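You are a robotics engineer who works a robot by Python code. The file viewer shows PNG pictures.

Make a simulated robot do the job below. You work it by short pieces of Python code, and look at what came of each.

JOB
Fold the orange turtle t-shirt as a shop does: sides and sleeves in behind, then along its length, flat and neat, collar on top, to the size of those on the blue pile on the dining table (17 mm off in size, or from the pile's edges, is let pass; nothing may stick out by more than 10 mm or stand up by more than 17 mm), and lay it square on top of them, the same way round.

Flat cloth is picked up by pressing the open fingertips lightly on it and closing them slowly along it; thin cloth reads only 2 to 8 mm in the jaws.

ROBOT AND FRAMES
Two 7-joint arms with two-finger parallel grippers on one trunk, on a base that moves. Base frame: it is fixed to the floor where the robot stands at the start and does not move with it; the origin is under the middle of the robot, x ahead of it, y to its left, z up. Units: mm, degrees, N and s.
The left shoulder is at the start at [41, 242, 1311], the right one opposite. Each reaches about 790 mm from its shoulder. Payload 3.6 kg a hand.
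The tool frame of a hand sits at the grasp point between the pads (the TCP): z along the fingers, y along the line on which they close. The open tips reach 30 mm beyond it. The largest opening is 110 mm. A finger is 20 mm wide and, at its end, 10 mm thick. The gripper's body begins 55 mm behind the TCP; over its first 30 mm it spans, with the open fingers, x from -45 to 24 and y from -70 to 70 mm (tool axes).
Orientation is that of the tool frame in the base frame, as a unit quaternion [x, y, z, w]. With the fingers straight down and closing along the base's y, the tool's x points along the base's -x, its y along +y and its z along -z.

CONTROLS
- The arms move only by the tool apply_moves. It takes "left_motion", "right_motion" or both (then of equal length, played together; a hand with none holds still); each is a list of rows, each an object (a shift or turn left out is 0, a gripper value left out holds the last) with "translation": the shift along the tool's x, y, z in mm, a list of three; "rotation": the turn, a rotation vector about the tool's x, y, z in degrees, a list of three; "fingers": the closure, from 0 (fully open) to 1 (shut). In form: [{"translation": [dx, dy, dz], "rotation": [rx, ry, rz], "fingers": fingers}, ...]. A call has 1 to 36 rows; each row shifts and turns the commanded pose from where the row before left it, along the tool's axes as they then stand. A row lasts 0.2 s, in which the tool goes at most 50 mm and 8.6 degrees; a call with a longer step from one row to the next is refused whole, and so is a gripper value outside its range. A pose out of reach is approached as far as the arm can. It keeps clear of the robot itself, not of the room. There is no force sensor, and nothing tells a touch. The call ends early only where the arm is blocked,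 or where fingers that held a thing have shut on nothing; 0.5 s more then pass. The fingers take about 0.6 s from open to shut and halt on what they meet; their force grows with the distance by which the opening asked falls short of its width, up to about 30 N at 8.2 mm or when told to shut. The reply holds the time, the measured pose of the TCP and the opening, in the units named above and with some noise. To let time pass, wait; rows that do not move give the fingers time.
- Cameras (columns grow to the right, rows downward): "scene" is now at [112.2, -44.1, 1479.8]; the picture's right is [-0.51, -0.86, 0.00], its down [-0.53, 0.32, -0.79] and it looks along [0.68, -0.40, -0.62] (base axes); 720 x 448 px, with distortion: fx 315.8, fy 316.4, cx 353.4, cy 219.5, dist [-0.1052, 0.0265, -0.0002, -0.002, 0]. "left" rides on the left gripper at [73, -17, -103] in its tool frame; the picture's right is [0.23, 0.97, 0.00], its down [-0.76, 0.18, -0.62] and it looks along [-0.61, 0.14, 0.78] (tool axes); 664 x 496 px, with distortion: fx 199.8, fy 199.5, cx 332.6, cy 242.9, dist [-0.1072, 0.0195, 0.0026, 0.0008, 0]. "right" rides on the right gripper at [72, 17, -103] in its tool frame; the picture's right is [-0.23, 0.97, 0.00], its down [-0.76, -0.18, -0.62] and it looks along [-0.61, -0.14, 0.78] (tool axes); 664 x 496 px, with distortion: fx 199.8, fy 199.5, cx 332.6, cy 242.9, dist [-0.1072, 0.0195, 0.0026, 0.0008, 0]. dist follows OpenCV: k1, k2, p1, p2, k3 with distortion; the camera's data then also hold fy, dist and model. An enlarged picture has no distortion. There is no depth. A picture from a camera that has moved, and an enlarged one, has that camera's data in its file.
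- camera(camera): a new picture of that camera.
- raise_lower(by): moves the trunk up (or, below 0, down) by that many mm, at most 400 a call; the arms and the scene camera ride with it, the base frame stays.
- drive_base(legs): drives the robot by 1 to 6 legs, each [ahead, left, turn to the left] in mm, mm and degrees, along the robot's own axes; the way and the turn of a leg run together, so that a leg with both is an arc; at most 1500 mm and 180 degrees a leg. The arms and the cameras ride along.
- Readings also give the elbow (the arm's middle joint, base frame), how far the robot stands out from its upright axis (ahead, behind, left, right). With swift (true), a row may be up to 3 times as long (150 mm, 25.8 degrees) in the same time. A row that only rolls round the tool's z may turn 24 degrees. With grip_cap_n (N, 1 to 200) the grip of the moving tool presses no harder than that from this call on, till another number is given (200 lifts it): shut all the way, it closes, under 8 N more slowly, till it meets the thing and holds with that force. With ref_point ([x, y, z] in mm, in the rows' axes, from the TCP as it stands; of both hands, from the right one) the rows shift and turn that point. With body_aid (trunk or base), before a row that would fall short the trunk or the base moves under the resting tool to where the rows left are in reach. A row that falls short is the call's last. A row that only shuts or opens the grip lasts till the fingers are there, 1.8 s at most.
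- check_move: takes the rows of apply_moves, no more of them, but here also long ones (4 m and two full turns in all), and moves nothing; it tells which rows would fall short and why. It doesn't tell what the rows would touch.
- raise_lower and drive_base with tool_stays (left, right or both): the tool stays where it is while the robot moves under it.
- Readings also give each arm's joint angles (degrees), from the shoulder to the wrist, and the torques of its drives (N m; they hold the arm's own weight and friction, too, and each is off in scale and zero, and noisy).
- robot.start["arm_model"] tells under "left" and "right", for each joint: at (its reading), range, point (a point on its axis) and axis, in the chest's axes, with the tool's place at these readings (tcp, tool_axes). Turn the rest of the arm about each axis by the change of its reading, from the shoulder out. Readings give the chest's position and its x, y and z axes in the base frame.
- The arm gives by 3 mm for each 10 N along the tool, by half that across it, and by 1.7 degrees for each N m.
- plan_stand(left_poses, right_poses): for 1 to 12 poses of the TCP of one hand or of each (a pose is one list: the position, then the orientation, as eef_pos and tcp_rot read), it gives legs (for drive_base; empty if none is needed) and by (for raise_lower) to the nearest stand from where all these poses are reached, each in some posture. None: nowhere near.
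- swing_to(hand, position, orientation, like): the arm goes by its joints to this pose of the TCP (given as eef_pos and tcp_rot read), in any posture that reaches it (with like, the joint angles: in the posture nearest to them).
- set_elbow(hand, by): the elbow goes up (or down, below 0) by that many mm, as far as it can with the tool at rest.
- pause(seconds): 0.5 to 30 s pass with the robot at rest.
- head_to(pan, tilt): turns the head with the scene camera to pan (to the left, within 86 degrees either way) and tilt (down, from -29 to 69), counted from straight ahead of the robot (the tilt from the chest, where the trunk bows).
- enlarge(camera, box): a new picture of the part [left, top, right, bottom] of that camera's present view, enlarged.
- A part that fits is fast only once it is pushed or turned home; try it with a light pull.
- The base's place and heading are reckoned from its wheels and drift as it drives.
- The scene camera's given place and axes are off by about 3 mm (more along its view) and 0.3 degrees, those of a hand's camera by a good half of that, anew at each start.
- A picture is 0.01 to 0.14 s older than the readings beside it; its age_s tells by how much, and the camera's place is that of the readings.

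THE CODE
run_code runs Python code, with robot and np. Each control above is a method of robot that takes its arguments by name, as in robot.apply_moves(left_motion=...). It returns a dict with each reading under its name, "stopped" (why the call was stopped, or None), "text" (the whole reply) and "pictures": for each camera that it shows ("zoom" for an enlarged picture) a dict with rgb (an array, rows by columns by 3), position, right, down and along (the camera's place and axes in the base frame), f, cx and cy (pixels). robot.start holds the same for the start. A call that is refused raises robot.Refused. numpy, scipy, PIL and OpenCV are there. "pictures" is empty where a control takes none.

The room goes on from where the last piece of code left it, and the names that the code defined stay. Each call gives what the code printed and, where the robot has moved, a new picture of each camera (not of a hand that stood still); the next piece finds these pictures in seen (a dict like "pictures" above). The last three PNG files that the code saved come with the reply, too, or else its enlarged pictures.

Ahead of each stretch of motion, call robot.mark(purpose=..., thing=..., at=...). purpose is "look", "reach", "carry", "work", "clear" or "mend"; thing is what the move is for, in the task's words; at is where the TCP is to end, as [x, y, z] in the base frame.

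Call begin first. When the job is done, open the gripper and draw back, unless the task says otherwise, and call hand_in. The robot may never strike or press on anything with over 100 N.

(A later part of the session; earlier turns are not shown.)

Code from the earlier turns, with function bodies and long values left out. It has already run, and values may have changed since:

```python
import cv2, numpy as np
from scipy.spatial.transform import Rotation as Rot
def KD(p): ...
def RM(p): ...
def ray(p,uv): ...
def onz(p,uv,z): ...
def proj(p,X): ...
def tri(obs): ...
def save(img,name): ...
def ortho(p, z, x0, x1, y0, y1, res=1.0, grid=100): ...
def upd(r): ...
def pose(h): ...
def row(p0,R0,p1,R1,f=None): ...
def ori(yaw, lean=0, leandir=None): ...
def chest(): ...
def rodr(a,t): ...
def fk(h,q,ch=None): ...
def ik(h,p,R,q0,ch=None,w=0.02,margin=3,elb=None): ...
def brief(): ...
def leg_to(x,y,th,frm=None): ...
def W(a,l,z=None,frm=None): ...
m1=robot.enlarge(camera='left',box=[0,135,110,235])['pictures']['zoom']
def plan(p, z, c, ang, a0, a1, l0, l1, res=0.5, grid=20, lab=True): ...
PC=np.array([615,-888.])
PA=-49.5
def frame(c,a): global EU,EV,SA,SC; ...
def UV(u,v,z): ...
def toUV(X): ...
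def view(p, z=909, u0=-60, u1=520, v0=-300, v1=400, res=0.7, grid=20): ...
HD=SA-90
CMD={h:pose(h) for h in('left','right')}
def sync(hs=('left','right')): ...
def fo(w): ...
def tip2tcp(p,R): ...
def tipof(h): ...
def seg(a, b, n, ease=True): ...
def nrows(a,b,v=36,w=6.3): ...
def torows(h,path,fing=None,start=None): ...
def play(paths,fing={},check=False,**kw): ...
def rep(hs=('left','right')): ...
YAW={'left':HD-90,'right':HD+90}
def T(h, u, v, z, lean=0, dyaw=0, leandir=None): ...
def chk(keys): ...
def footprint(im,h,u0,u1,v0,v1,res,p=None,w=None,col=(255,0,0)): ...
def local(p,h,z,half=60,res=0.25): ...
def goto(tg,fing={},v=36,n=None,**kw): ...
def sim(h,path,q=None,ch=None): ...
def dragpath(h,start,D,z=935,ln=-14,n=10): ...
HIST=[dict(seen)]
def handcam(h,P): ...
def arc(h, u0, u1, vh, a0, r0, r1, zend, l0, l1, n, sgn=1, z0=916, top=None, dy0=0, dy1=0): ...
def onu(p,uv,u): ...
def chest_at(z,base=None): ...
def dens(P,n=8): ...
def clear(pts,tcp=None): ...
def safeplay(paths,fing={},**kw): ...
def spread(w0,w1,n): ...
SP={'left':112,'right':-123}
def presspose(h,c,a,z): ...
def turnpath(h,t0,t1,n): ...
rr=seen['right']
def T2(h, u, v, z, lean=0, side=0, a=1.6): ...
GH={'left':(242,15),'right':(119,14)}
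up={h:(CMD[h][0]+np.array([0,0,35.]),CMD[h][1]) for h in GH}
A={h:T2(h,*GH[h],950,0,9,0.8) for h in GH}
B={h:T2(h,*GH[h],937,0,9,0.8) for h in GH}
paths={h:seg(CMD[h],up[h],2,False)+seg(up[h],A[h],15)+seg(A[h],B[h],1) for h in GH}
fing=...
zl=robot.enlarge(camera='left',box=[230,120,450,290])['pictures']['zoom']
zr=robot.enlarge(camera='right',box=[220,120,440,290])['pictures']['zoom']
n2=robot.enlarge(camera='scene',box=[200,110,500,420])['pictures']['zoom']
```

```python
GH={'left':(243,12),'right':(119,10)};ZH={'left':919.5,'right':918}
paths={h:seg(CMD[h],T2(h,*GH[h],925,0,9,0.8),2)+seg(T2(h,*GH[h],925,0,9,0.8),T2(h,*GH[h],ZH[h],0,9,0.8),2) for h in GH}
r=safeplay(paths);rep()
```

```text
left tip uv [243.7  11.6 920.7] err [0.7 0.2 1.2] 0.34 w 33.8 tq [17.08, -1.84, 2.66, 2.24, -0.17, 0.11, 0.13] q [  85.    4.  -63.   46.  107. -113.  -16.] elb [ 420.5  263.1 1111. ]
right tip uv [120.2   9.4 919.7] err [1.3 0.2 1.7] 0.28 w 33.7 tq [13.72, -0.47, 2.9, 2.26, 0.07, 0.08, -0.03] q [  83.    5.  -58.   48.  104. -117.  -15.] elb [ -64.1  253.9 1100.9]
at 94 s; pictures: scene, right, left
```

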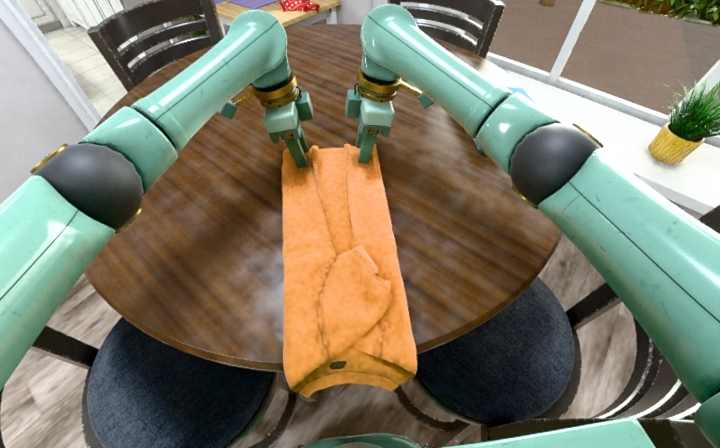

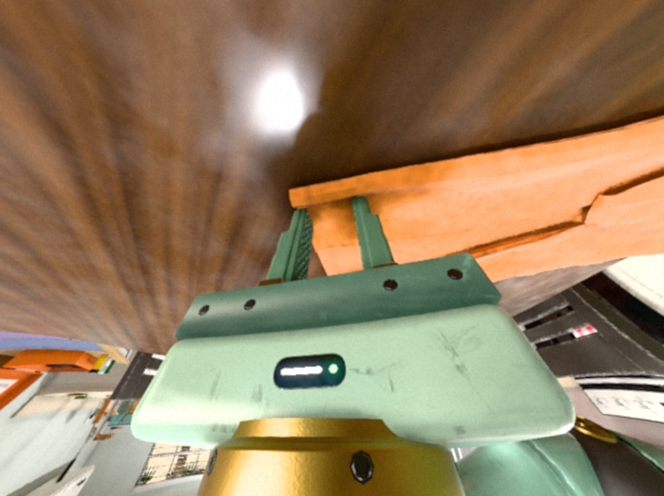

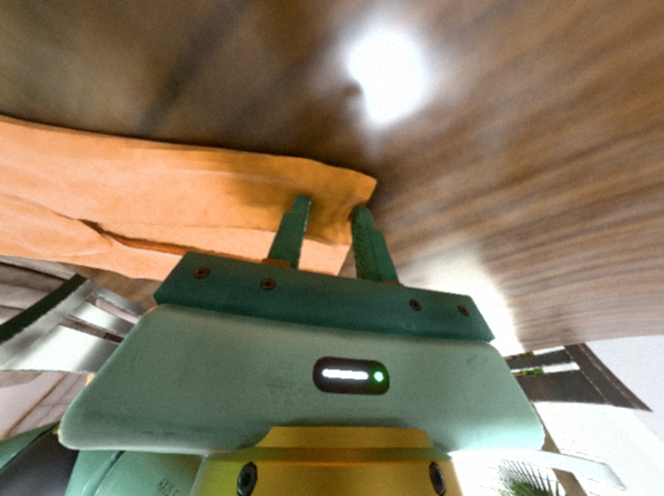

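```python
robot.mark(purpose='work',thing='pinch the hem of the orange t-shirt',at=CMD['left'][0].tolist())
ws=[30,26,22,18,14,9,0,0]
r=play({h:[CMD[h]]*len(ws) for h in GH},{h:[fo(w) for w in ws] for h in GH});rep()
zl=robot.enlarge(camera='left',box=[250,130,420,260])['pictures']['zoom']
zr=robot.enlarge(camera='right',box=[250,130,420,260])['pictures']['zoom']
save(np.hstack([zl['rgb'],zr['rgb']]),'a.png')
c1=robot.enlarge(camera='scene',box=[270,125,400,215])['pictures']['zoom'];save(c1['rgb'],'b.png')
```

```text
left tip uv [243.9  11.8 920.7] err [0.7 0.3 1.3] 0.34 w 3.8 tq [18.09, -1.91, 2.82, 2.38, -0.28, 0.28, 0.16] q [  86.    4.  -63.   46.  106. -114.  -16.] elb [ 419.6  263.8 1111.9]
right tip uv [119.9   9.5 919.9] err [1.1 0.  1.9] 0.44 w 6.5 tq [13.95, -0.91, 2.86, 1.92, 0.01, 0.16, -0.04] q [  83.    5.  -58.   47.  104. -117.  -15.] elb [ -63.5  253.1 1102.1]
at 97 s; pictures: scene, right, left, a.png, b.png
```

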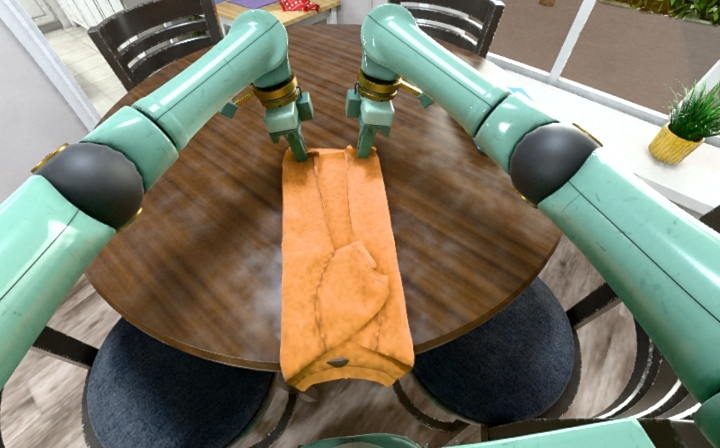

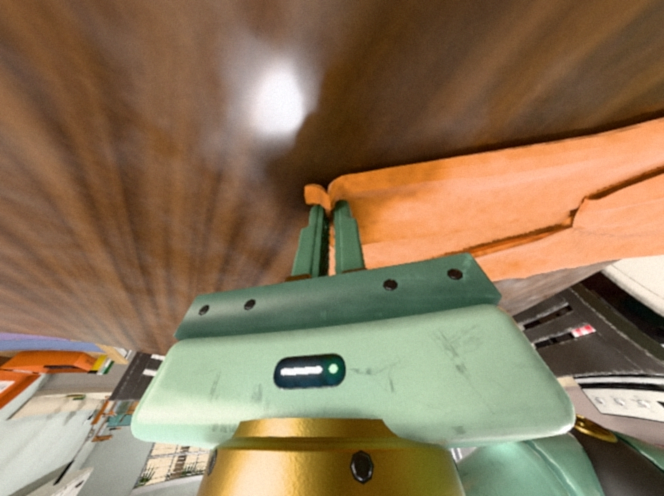

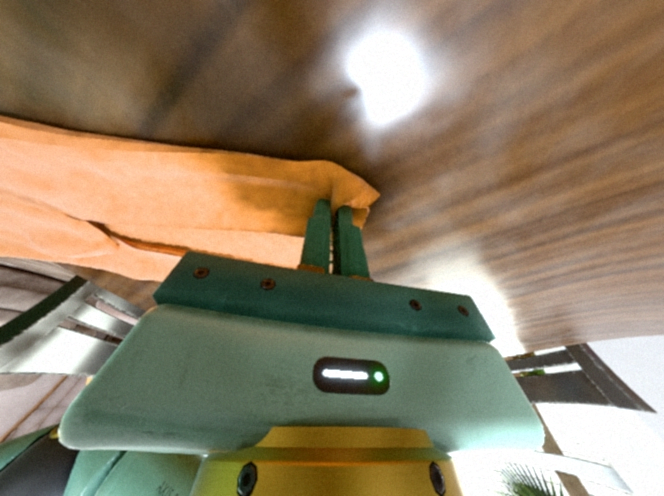

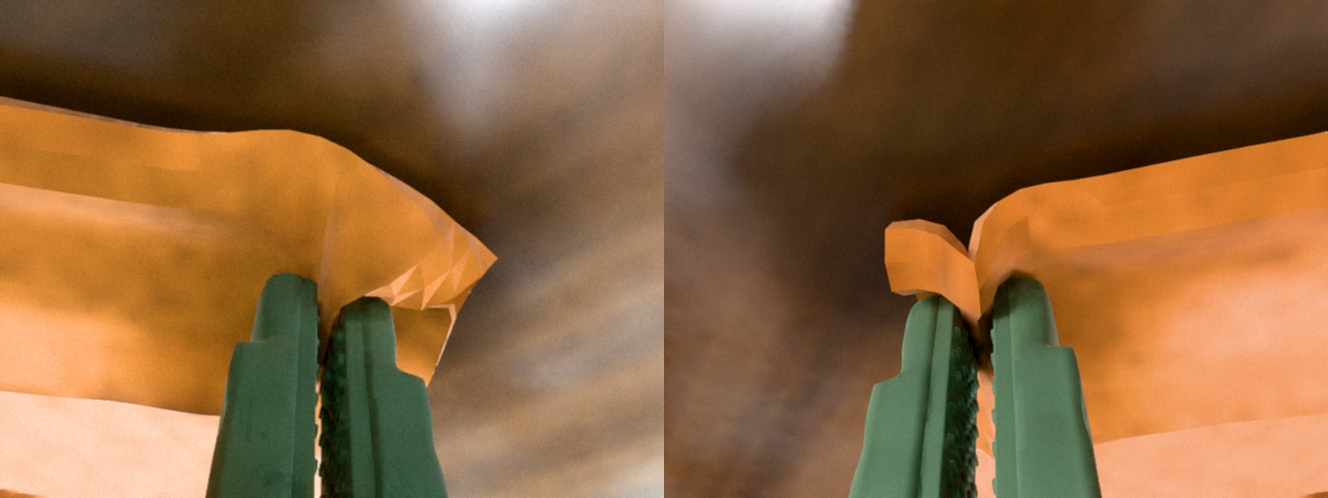

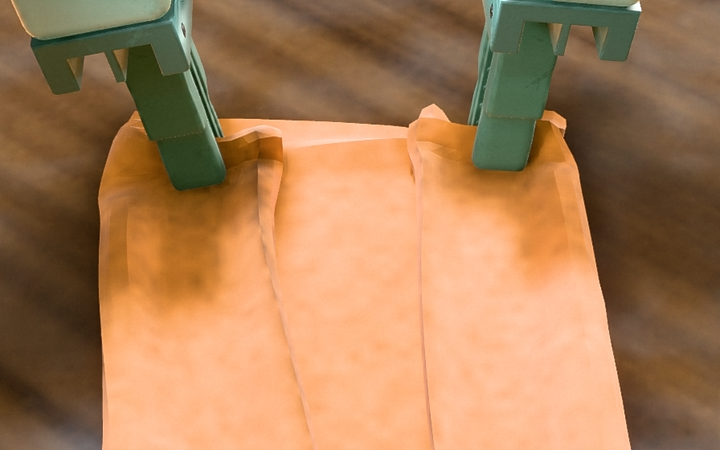

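```python
A={h:T2(h,GH[h][0],GH[h][1]-6,927,5,9,0.8) for h in GH};B={h:T2(h,GH[h][0]+1,GH[h][1]-57,932,20,9,0.8) for h in GH}
paths={h:seg(CMD[h],A[h],2,False)+seg(A[h],B[h],6) for h in GH}
robot.mark(purpose='work',thing='fold the orange t-shirt along its length',at=B['left'][0].tolist())
r=safeplay(paths);rep()
n2=robot.enlarge(camera='scene',box=[200,90,500,400])['pictures']['zoom']
save(view(n2,920,40,320,-100,420,0.6,20),'s.png')
```

```text
left tip uv [244.2 -45.6 931.3] err [ 0.6 -0.4 -0.6] 0.41 w 3.4 tq [19.55, -2.23, 4.59, 2.88, -0.25, 0.31, 0.19] q [ 83.   8. -64.  55.  86. -94. -22.] elb [ 440.8  266.2 1099.9]
right tip uv [119.9 -47.8 930.9] err [ 0.7 -0.7 -1. ] 0.6 w 6.1 tq [16.8, -0.65, 4.73, 2.38, -0.27, 0.4, -0.07] q [ 81.   8. -58.  57.  83. -98. -22.] elb [ -83.1  257.3 1088.9]
at 99 s; pictures: scene, right, left, s.png
```

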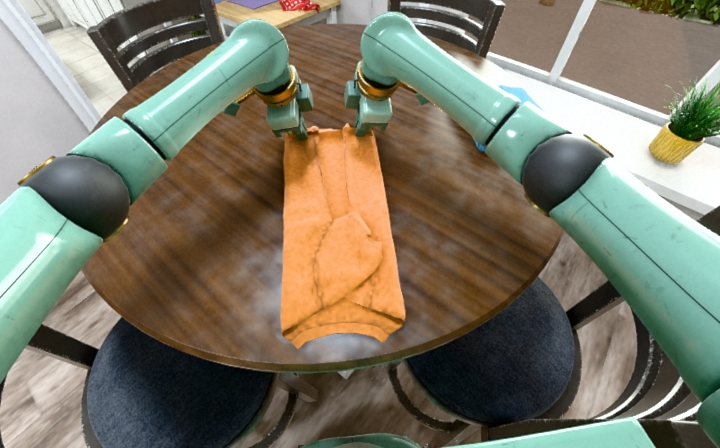

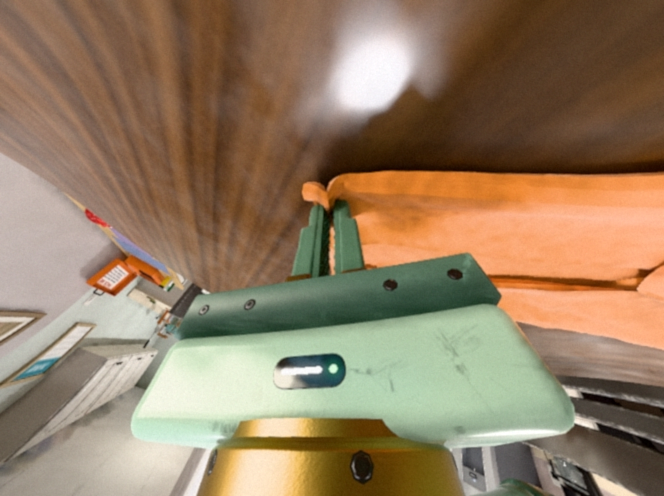

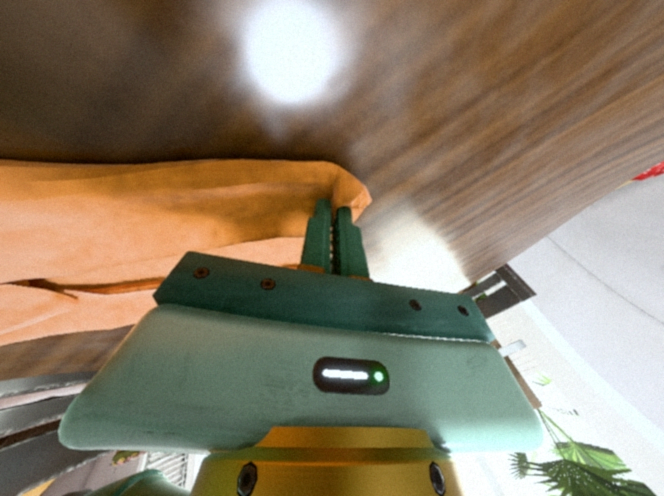

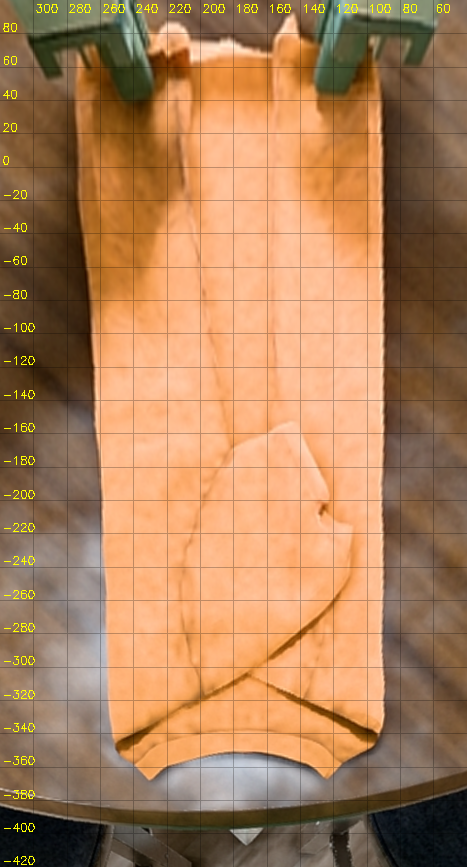

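```python
U0={'left':244,'right':120};U1={'left':233,'right':112}
def lenarc(h,t,vh=150,r0=197,r1=163,zend=945):
    a0=3;a1=180-np.degrees(np.arctan2(zend-922,r1));a=np.radians(a0+(a1-a0)*t)
    rr=(r0+(np.hypot(r1,zend-922)-r0)*t)*(1-0.05*np.sin(np.pi*t)**2-0.05*np.sin(2*np.pi*t)**2)
    return T2(h,U0[h]+(U1[h]-U0[h])*t,vh-rr*np.cos(a),922+rr*np.sin(a),20+6*t,9-3*t,0.8)
def ease(n): 
    x=np.arange(1,n+1)/n;return 0.5*x+0.5*(0.5-0.5*np.cos(np.pi*x))
print(play({h:[lenarc(h,t) for t in ease(24)] for h in GH},check=True))
for h in GH:
    o=sim(h,[lenarc(h,t) for t in ease(24)]);print(h,min(clear(x[2]) for x in o),o[-1][0].round(),max(x[1] for x in o))
r=safeplay({h:[lenarc(h,0.62*t) for t in ease(14)] for h in GH});rep()
n2=robot.enlarge(camera='scene',box=[200,90,500,400])['pictures']['zoom']
save(view(n2,920,40,320,-100,420,0.6,20),'s.png')
```

```text
left hand would fall short: row 21, 22, 24 (row 21: joint 4 at its end (1 is at the shoulder); short by 15.0 mm and 0.0 degrees; the last pose is in reach with the trunk moved by 50.0 mm; with body_aid the robot looks for a place from which the rows are in reach)
right hand would fall short: row 20, 21, 22, 23 (row 20: joint 4 at its end (1 is at the shoulder); short by 15.0 mm and 0.0 degrees; the last pose is in reach with the trunk moved by 50.0 mm; with body_aid the robot looks for a place from which the rows are in reach)
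left 180.84083993459637 [ 100.   19.  -97.  141.  103. -117.   71.] 19.15233637321343
right 144.07702422228738 [  89.   20.  -89.  141.  111. -133.   76.] 26.640998863804118
left tip uv [ 237.3  199.7 1078.1] err [ 0.6 -0.6 -1.1] 0.44 w 3.4 tq [13.8, -1.76, 5.6, -1.57, -0.48, 0.07, 0.04] q [ 104.   28.  -74.  123.  121. -121.   42.] elb [ 543.7  287.1 1205.9]
right tip uv [ 114.5  199.4 1078.8] err [ 0.2 -1.2 -0.4] 0.16 w 6.1 tq [11.33, 0.09, 6.18, -1.05, -0.34, -0.35, -0.09] q [ 101.   29.  -70.  125.  124. -126.   45.] elb [-189.8  270.3 1192. ]
at 103 s; pictures: scene, right, left, s.png
```

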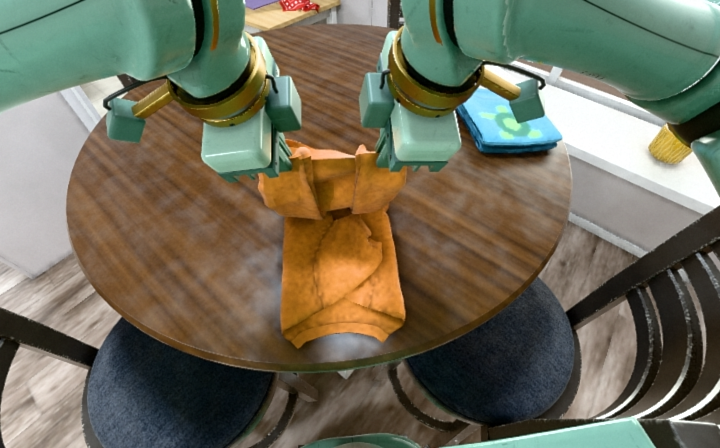

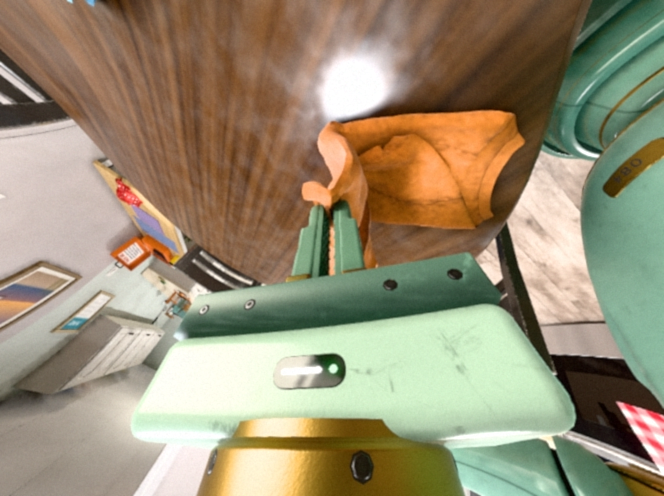

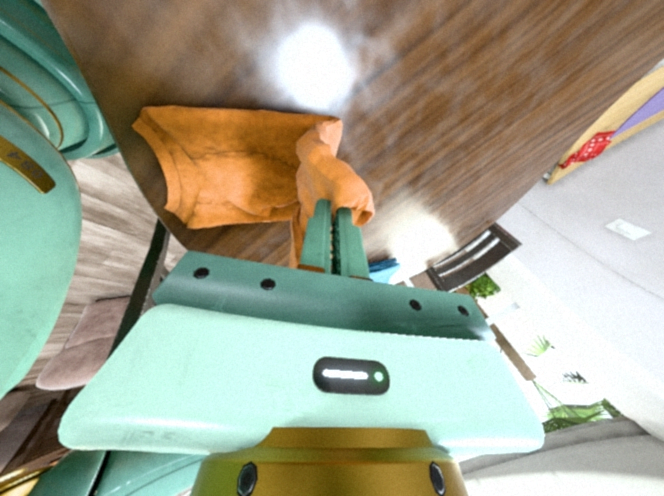

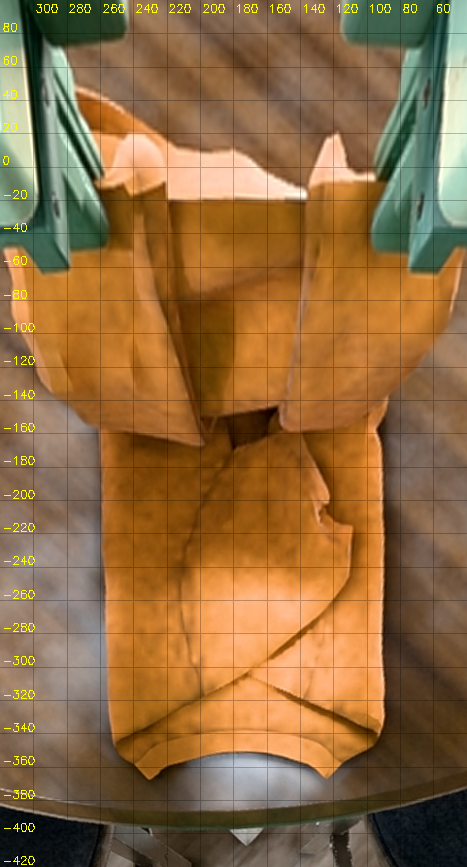

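```python
r=upd(robot.raise_lower(by=60,tool_stays='both'));print(r['stopped']);rep()
def lenarc2(h,t,rend=160,zend=950):
    a0=np.degrees(np.arctan2(1079.3-922,-(200.4-150)));a1=180-np.degrees(np.arctan2(zend-922,rend));a=np.radians(a0+(a1-a0)*t)
    rr=165.2+(np.hypot(rend,zend-922)-165.2)*t+8*np.sin(np.pi*t**0.8)
    u0=U0[h]+(U1[h]-U0[h])*0.62
    return T2(h,u0+(U1[h]-u0)*t,150-rr*np.cos(a),922+rr*np.sin(a),23.7+4.3*t,7.1,0.8)
robot.mark(purpose='work',thing='fold the orange t-shirt along its length',at=lenarc2('left',1)[0].tolist())
r=safeplay({h:[lenarc2(h,t) for t in ease(11)] for h in GH});rep()
n2=robot.enlarge(camera='scene',box=[200,90,500,400])['pictures']['zoom']
save(view(n2,925,40,320,80,420,0.5,20),'s.png')
```

```text
None
left tip uv [ 237.2  199.7 1078. ] err [ 0.5 -0.6 -1.2] 0.08 w 3.4 tq [14.44, -1.18, 6.0, 0.31, -0.52, -0.1, 0.11] q [  91.   28.  -75.  123.  108. -118.   38.] elb [ 544.3  304.2 1214.1]
right tip uv [ 114.6  199.3 1077.3] err [ 0.4 -1.3 -1.9] 0.38 w 6.1 tq [11.94, 0.57, 6.35, 0.22, -0.36, -0.41, -0.02] q [  87.   29.  -71.  124.  110. -124.   40.] elb [-190.8  290.1 1196.1]
Traceback (most recent call last):
  File "code63", line 9, in <module>
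    r=safeplay({h:[lenarc2(h,t) for t in ease(11)] for h in GH});rep()
  File "code44", line 5, in safeplay
    if 'every row' not in t: raise RuntimeError(t)
                             ^^^^^^^^^^^^^^^^^^^^^
RuntimeError: right hand would fall short: row 8 (row 8: joint 4 at its end (1 is at the shoulder); short by 19.0 mm and 1.0 degrees; another posture of the arm reaches the last pose; with body_aid the robot looks for a place from which the rows are in reach)
at 106 s; pictures: scene
```

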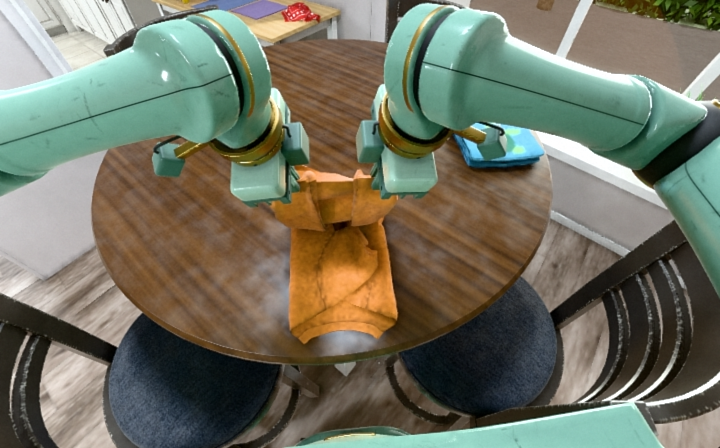

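```python
def lenarc2(h,t,rend=160,zend=950):
    a0=np.degrees(np.arctan2(1079.3-922,-(200.4-150)));a1=180-np.degrees(np.arctan2(zend-922,rend));a=np.radians(a0+(a1-a0)*t)
    rr=165.2+(np.hypot(rend,zend-922)-165.2)*t+8*np.sin(np.pi*t**0.8)
    u0=U0[h]+(U1[h]-U0[h])*0.62
    return T2(h,u0+(U1[h]-u0)*t,150-rr*np.cos(a),922+rr*np.sin(a),23.7+0.3*t-4*np.sin(np.pi*t),7.1-2*t,0.8)
for h in GH: print([int(o[0][3]) for o in sim(h,[lenarc2(h,t) for t in ease(11)])])
r=safeplay({h:[lenarc2(h,t) for t in ease(11)] for h in GH});rep()
n2=robot.enlarge(camera='scene',box=[200,90,500,400])['pictures']['zoom']
save(view(n2,925,40,320,80,420,0.5,20),'s.png')
```

```text
[124, 126, 128, 131, 134, 136, 138, 139, 139, 139, 139]
[126, 128, 130, 133, 136, 138, 140, 140, 140, 140, 140]
left tip uv [232.4 309.7 949. ] err [-0.3 -0.7 -0.9] 0.3 w 3.4 tq [11.35, -1.76, 4.37, 1.94, -0.53, -0.09, 0.12] q [  79.   25.  -96.  139.   87. -121.   62.] elb [ 526.1  309.8 1144.1]
right tip uv [111.7 309.6 949.7] err [ 0.  -0.6 -0.2] 0.55 w 6.1 tq [9.23, 0.32, 5.09, 1.79, -0.32, -0.31, -0.09] q [  73.   28.  -91.  142.   88. -127.   62.] elb [-183.1  308.1 1121.1]
at 109 s; pictures: scene, right, left, s.png
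```

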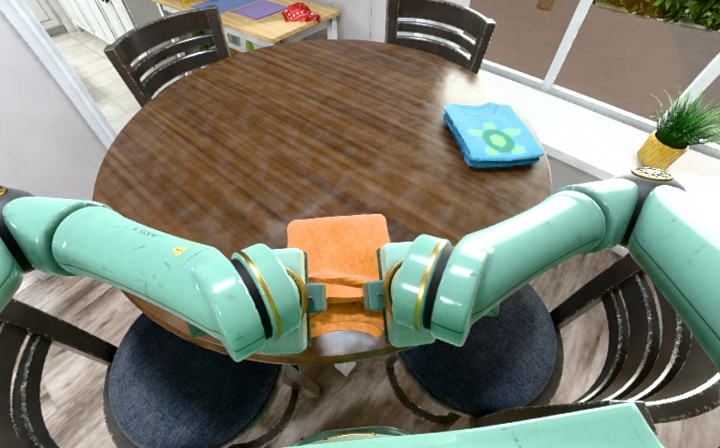

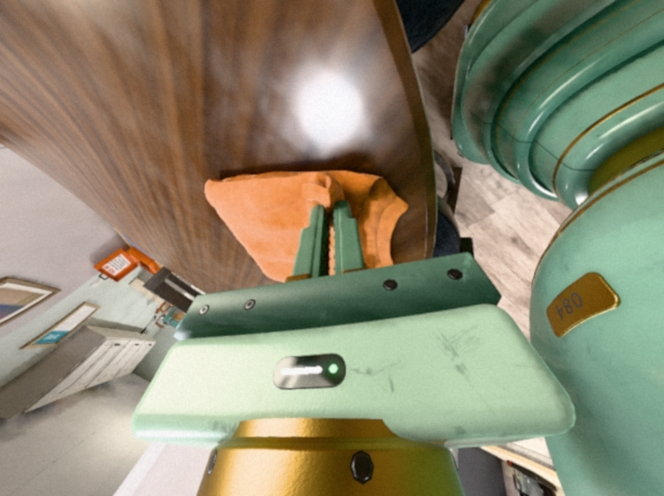

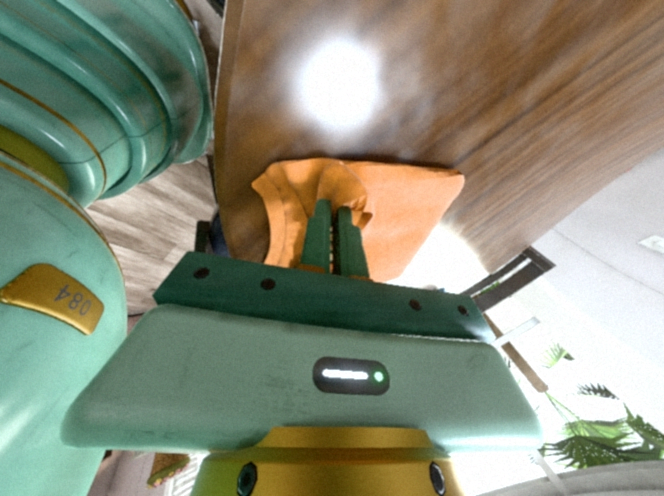

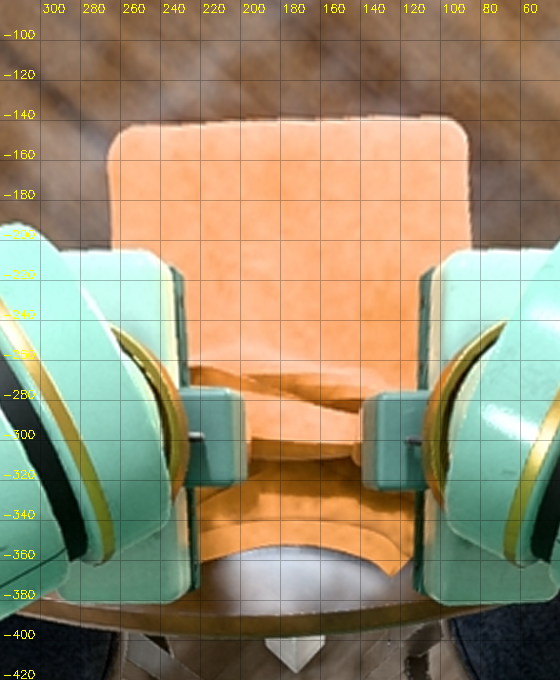

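```python
HIST.append(dict(seen))
c1=robot.enlarge(camera='scene',box=[280,240,410,350])['pictures']['zoom']
zl=robot.enlarge(camera='left',box=[240,130,480,310])['pictures']['zoom']
zr=robot.enlarge(camera='right',box=[190,130,430,310])['pictures']['zoom']
print(tri([(seen['left'],(463,178)),(seen['scene'],(289,222))]),toUV(tri([(seen['left'],(463,178)),(seen['scene'],(289,222))])[0]),toUV(tri([(seen['right'],(205,184)),(seen['scene'],(385,217))])[0]))
```

```text
(array([ 825. , -412.5,  940.1]), [1.6, 1.6]) [[261.6 158.4 940.1]] [[ 90.1 162.7 944.1]]
at 113 s; pictures: 203_zoom.png, 204_zoom.png, 205_zoom.png
```

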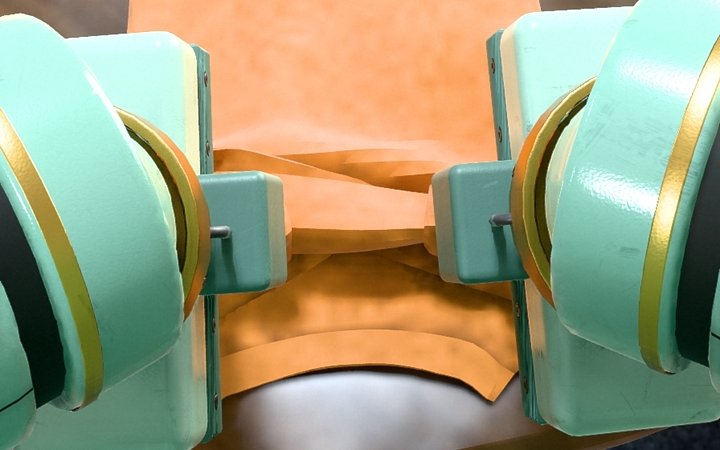

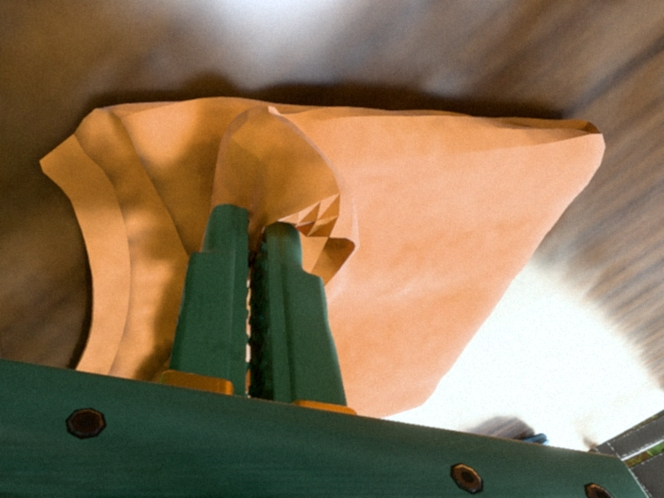

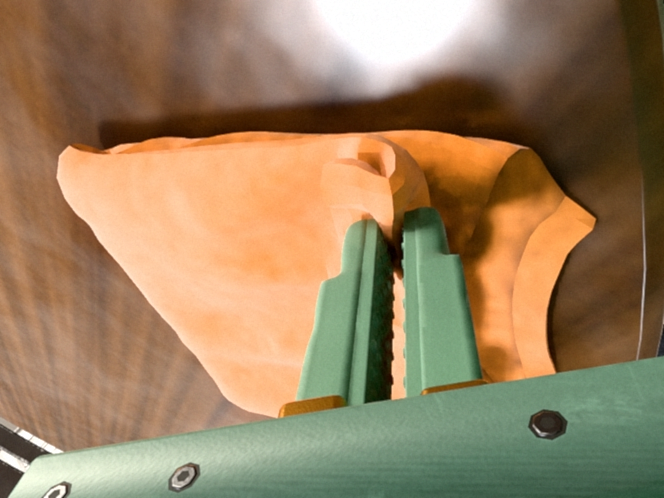

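```python
A={h:T2(h,U1[h],311,945,18,5,0.8) for h in GH};B={h:T2(h,U1[h],304,945,8,5,0.8) for h in GH}
paths={h:seg(CMD[h],A[h],2,False)+seg(A[h],B[h],4,False) for h in GH}
robot.mark(purpose='work',thing='lay the hem of the orange t-shirt down',at=B['left'][0].tolist())
r=safeplay(paths,{h:[1,1,fo(18),fo(32),fo(46),fo(58)] for h in GH});rep()
c1=robot.enlarge(camera='scene',box=[280,240,410,350])['pictures']['zoom']
zl=robot.enlarge(camera='left',box=[240,130,480,310])['pictures']['zoom']
zr=robot.enlarge(camera='right',box=[190,130,430,310])['pictures']['zoom']
save(np.hstack([zl['rgb'],zr['rgb']]),'a.png');save(c1['rgb'],'b.png')
```

```text
left tip uv [233.1 302.5 945. ] err [ 1.  -1.2  0. ] 0.17 w 57.4 tq [12.59, -1.93, 5.14, 1.97, -0.42, 0.01, 0.16] q [  78.   28.  -88.  129.  101. -112.   46.] elb [ 539.7  315.8 1143.9]
right tip uv [112.4 303.3 944.9] err [ 0.7 -0.5 -0.1] 0.56 w 58.0 tq [9.61, 0.38, 5.41, 1.66, -0.24, -0.02, -0.03] q [  73.   30.  -83.  131.  102. -117.   46.] elb [-194.6  310.7 1126.1]
at 115 s; pictures: scene, right, left, a.png, b.png
```

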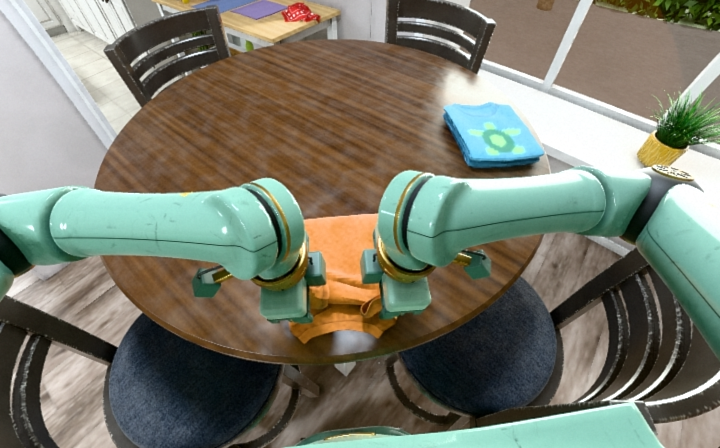

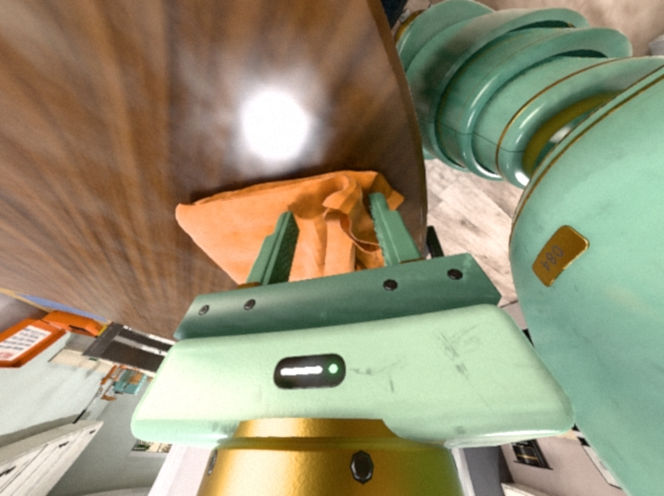

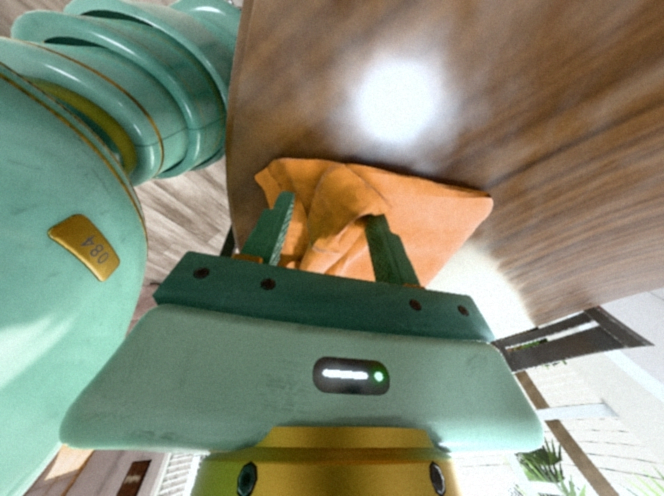

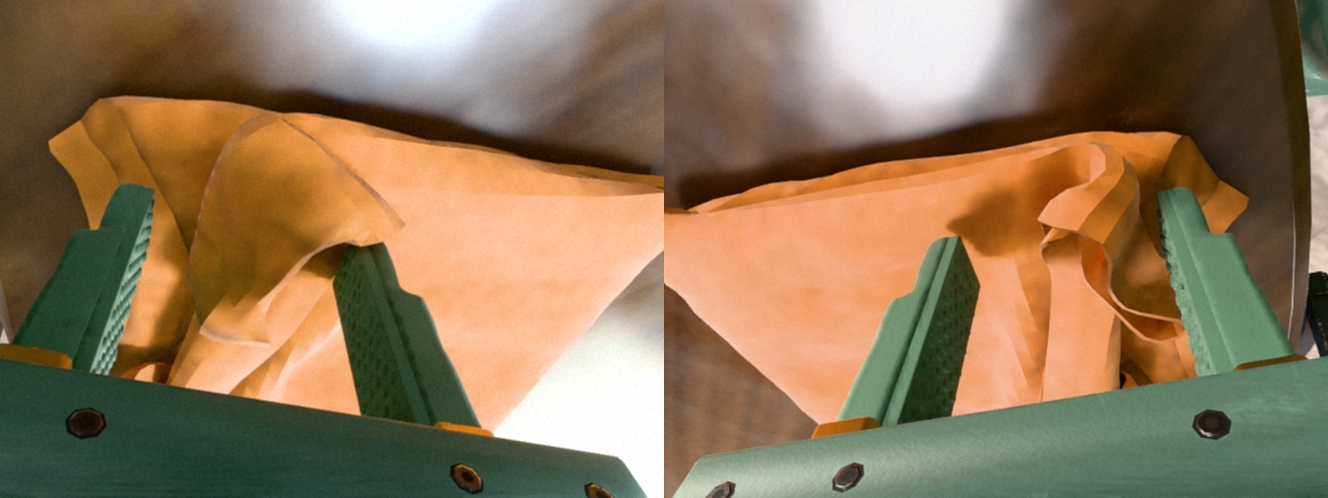

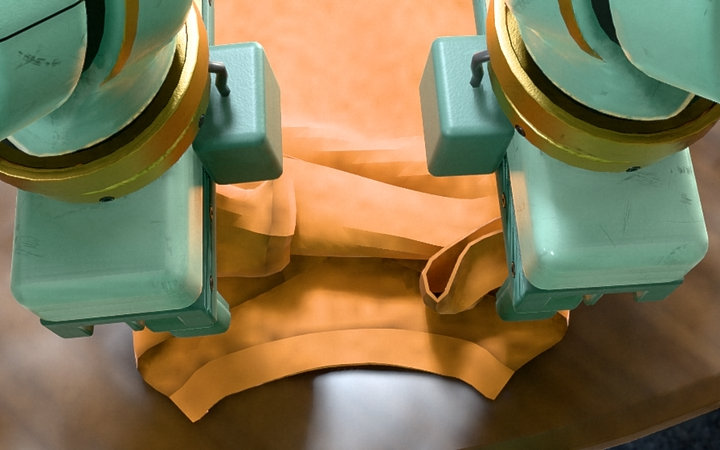

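```python
UA={'left':236,'right':114}
A={h:T2(h,U1[h],303,976,6,5,0.8) for h in GH};B={h:T2(h,UA[h],238,972,0,5,0.8) for h in GH};C={h:T2(h,UA[h],238,926.5,0,5,0.8) for h in GH}
paths={h:seg(CMD[h],A[h],2,False)+seg(A[h],B[h],4)+seg(B[h],C[h],5) for h in GH}
robot.mark(purpose='mend',thing='rolled hem of the orange t-shirt',at=C['left'][0].tolist())
r=safeplay(paths,{h:[fo(58)]*2+[fo(w) for w in (45,30,15,4)]+[fo(4)]*5 for h in GH});rep()
c1=robot.enlarge(camera='scene',box=[270,220,420,360])['pictures']['zoom']
zl=robot.enlarge(camera='left',box=[160,120,440,330])['pictures']['zoom']
zr=robot.enlarge(camera='right',box=[230,120,510,330])['pictures']['zoom']
save(np.hstack([zl['rgb'],zr['rgb']]),'a.png');save(c1['rgb'],'b.png')
```

```text
left tip uv [236.5 237.4 926.5] err [ 0.7 -0.3  0. ] 0.38 w 4.1 tq [13.22, -1.66, 5.32, 1.49, -0.16, 0.13, 0.14] q [  74.   26.  -82.  109.  108. -110.   26.] elb [ 532.3  317.6 1130.9]
right tip uv [113.5 237.  927.1] err [ 0.3 -1.2  0.6] 0.28 w 3.1 tq [11.3, 0.35, 5.31, 1.56, 0.02, 0.09, 0.0] q [  70.   28.  -76.  111.  108. -115.   28.] elb [-182.8  311.5 1113. ]
at 118 s; pictures: scene, right, left, a.png, b.png
```

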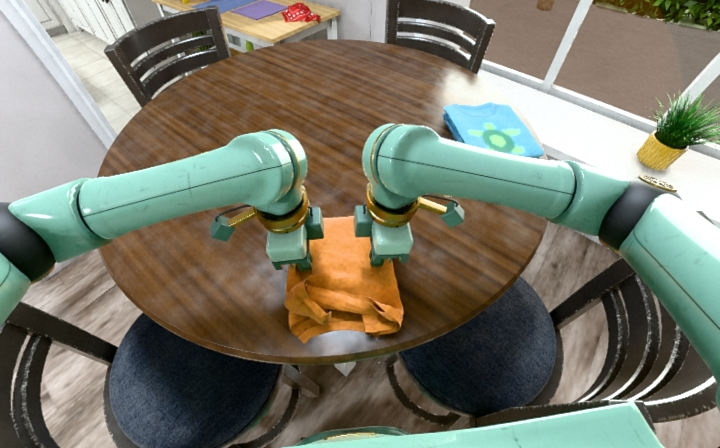

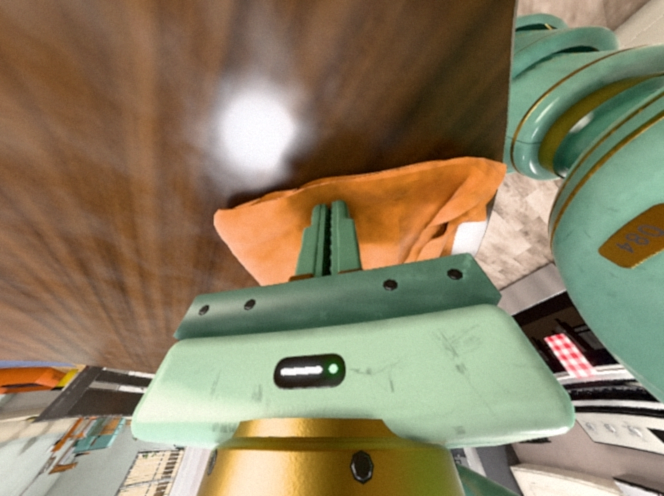

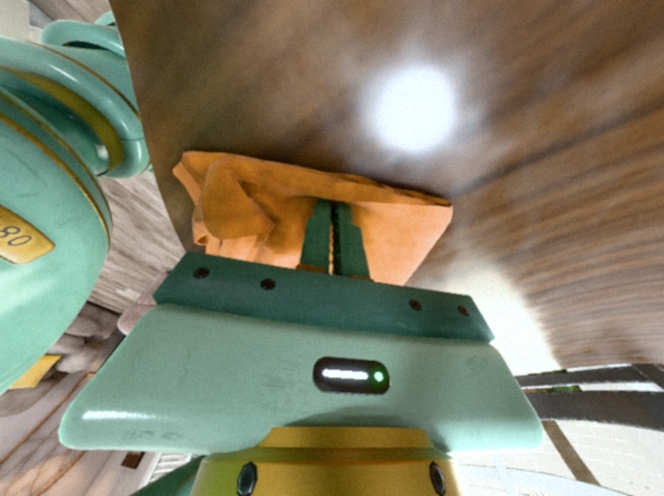

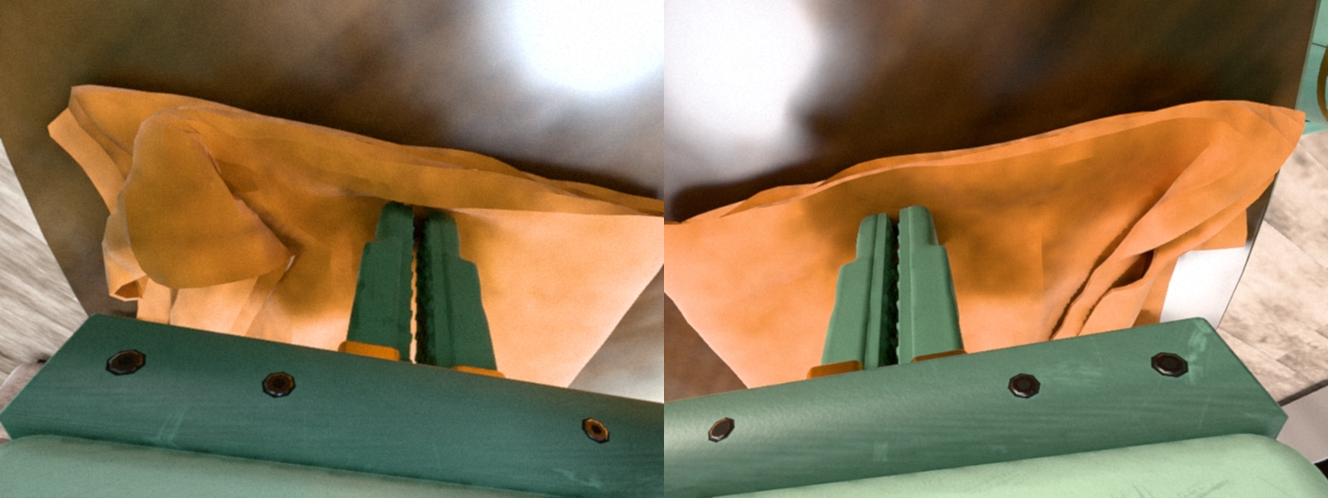

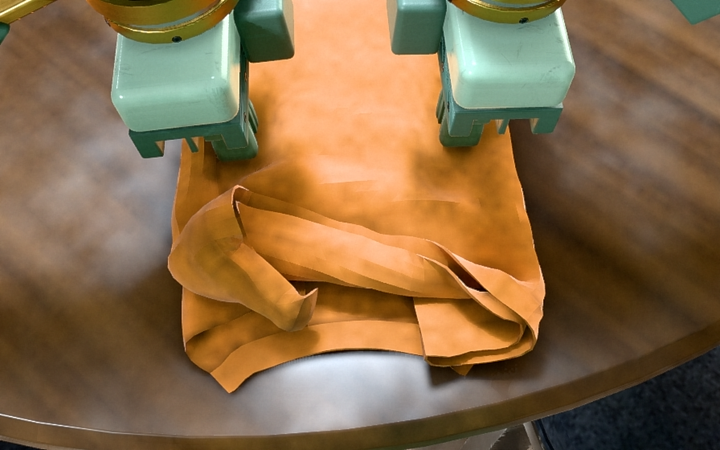

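```python
ZA={'left':925.5,'right':926.8};th=6
ws=[4,14,26,38,50,62,74,86,98,110,110]
def sp(h,w): return T2(h,UA[h],236+w/2*np.cos(np.radians(th)),ZA[h]+w/2*np.sin(np.radians(th)),-th,5,0.8)
paths={h:[sp(h,w) for w in ws] for h in GH}
robot.mark(purpose='mend',thing='rolled hem of the orange t-shirt',at=paths['left'][-1][0].tolist())
r=safeplay(paths,{h:[fo(w) for w in ws] for h in GH});rep()
c1=robot.enlarge(camera='scene',box=[270,220,420,360])['pictures']['zoom']
zl=robot.enlarge(camera='left',box=[160,100,460,325])['pictures']['zoom']
zr=robot.enlarge(camera='right',box=[210,100,510,325])['pictures']['zoom']
save(np.hstack([zl['rgb'],zr['rgb']]),'a.png');save(c1['rgb'],'b.png')
```

```text
left tip uv [236.3 288.7 931.6] err [ 1.4 -1.2  0.3] 0.33 w 109.8 tq [11.89, -1.01, 4.2, 1.93, 0.34, 0.33, 0.2] q [  76.   28.  -84.  116.  113. -109.   32.] elb [ 540.6  318.8 1136.9]
right tip uv [113.5 289.8 932.8] err [ 0.1 -1.1  0.2] 0.24 w 110.0 tq [11.01, -0.05, 4.83, 1.74, 0.35, 0.28, 0.0] q [  72.   29.  -80.  118.  114. -114.   34.] elb [-189.9  310.7 1121. ]
at 120 s; pictures: scene, right, left, a.png, b.png
```

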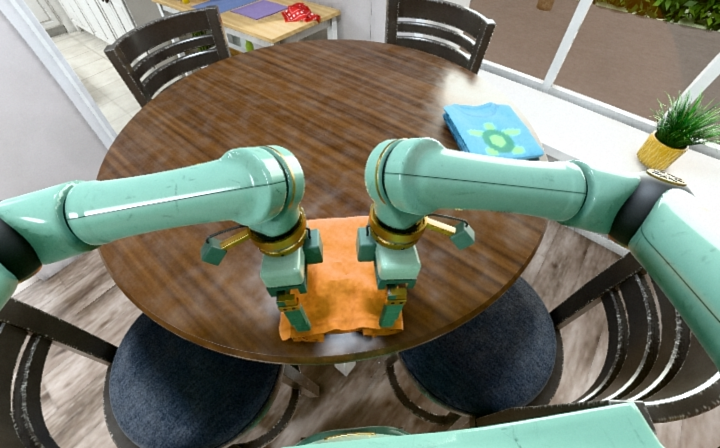

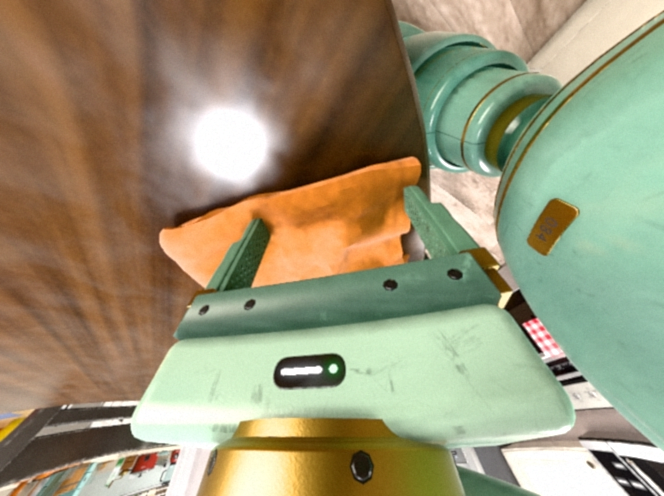

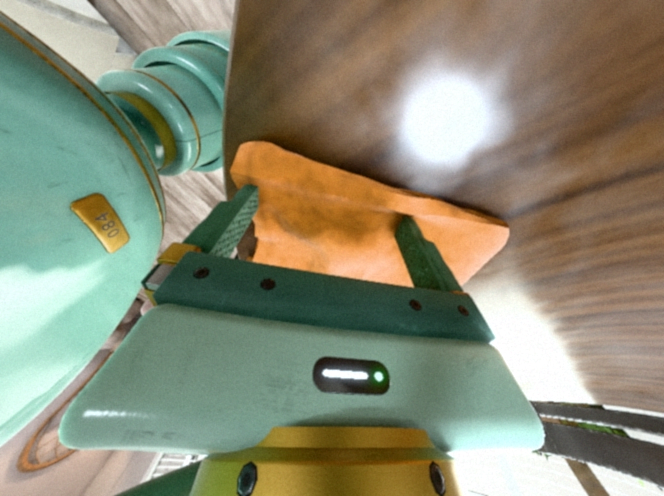

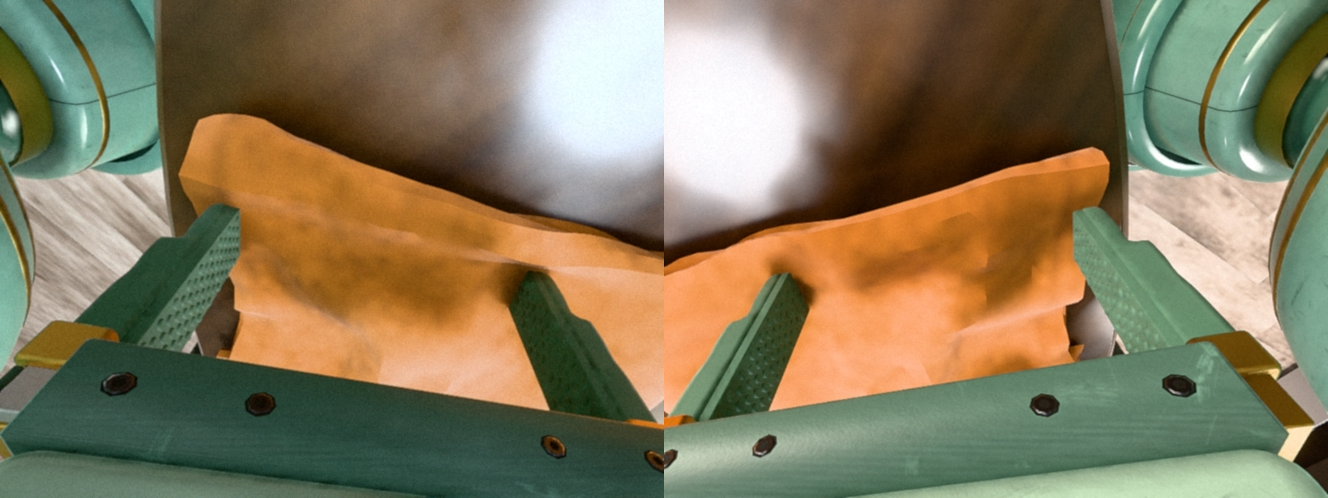

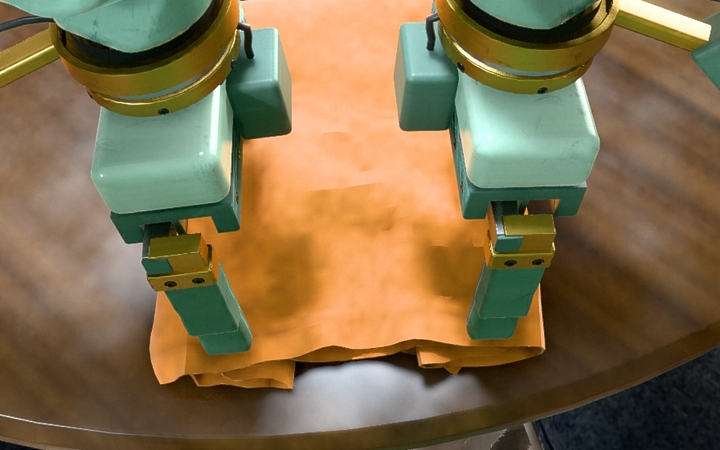

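```python
HIST.append(dict(seen))
t=np.radians(PA);ea=np.array([np.cos(t),np.sin(t),0]);el=np.array([-np.sin(t),np.cos(t),0])
def onside(p,uv,l):
    d=ray(p,uv);o=np.array(p['position'],float)-np.r_[PC,0];k=(l-o@el)/(d@el);X=o+d*k[:,None];return np.c_[X@ea,X[:,2]]
for l in (88,94):
    print(onside(m1,[(467,458),(503,446),(510,440),(528,429),(537,420),(212,140),(268,124)],l))
save(view(c1,932,60,290,280,400,0.3,10),'a.png')
big=cv2.resize(m1['rgb'][330:496,400:620],None,fx=4,fy=4,interpolation=cv2.INTER_CUBIC);save(big,'b.png')
```

```text
[[102.1 957.4]
 [107.  938.7]
 [105.9 933.6]
 [105.7 921.8]
 [103.7 914.4]
 [-87.6 941. ]
 [-88.  918.5]]
[[ 97.8 960.9]
 [102.6 942.5]
 [101.6 937.4]
 [101.3 925.6]
 [ 99.3 918.3]
 [-90.2 944.7]
 [-90.7 922.4]]
at 120 s; pictures: a.png, b.png
```

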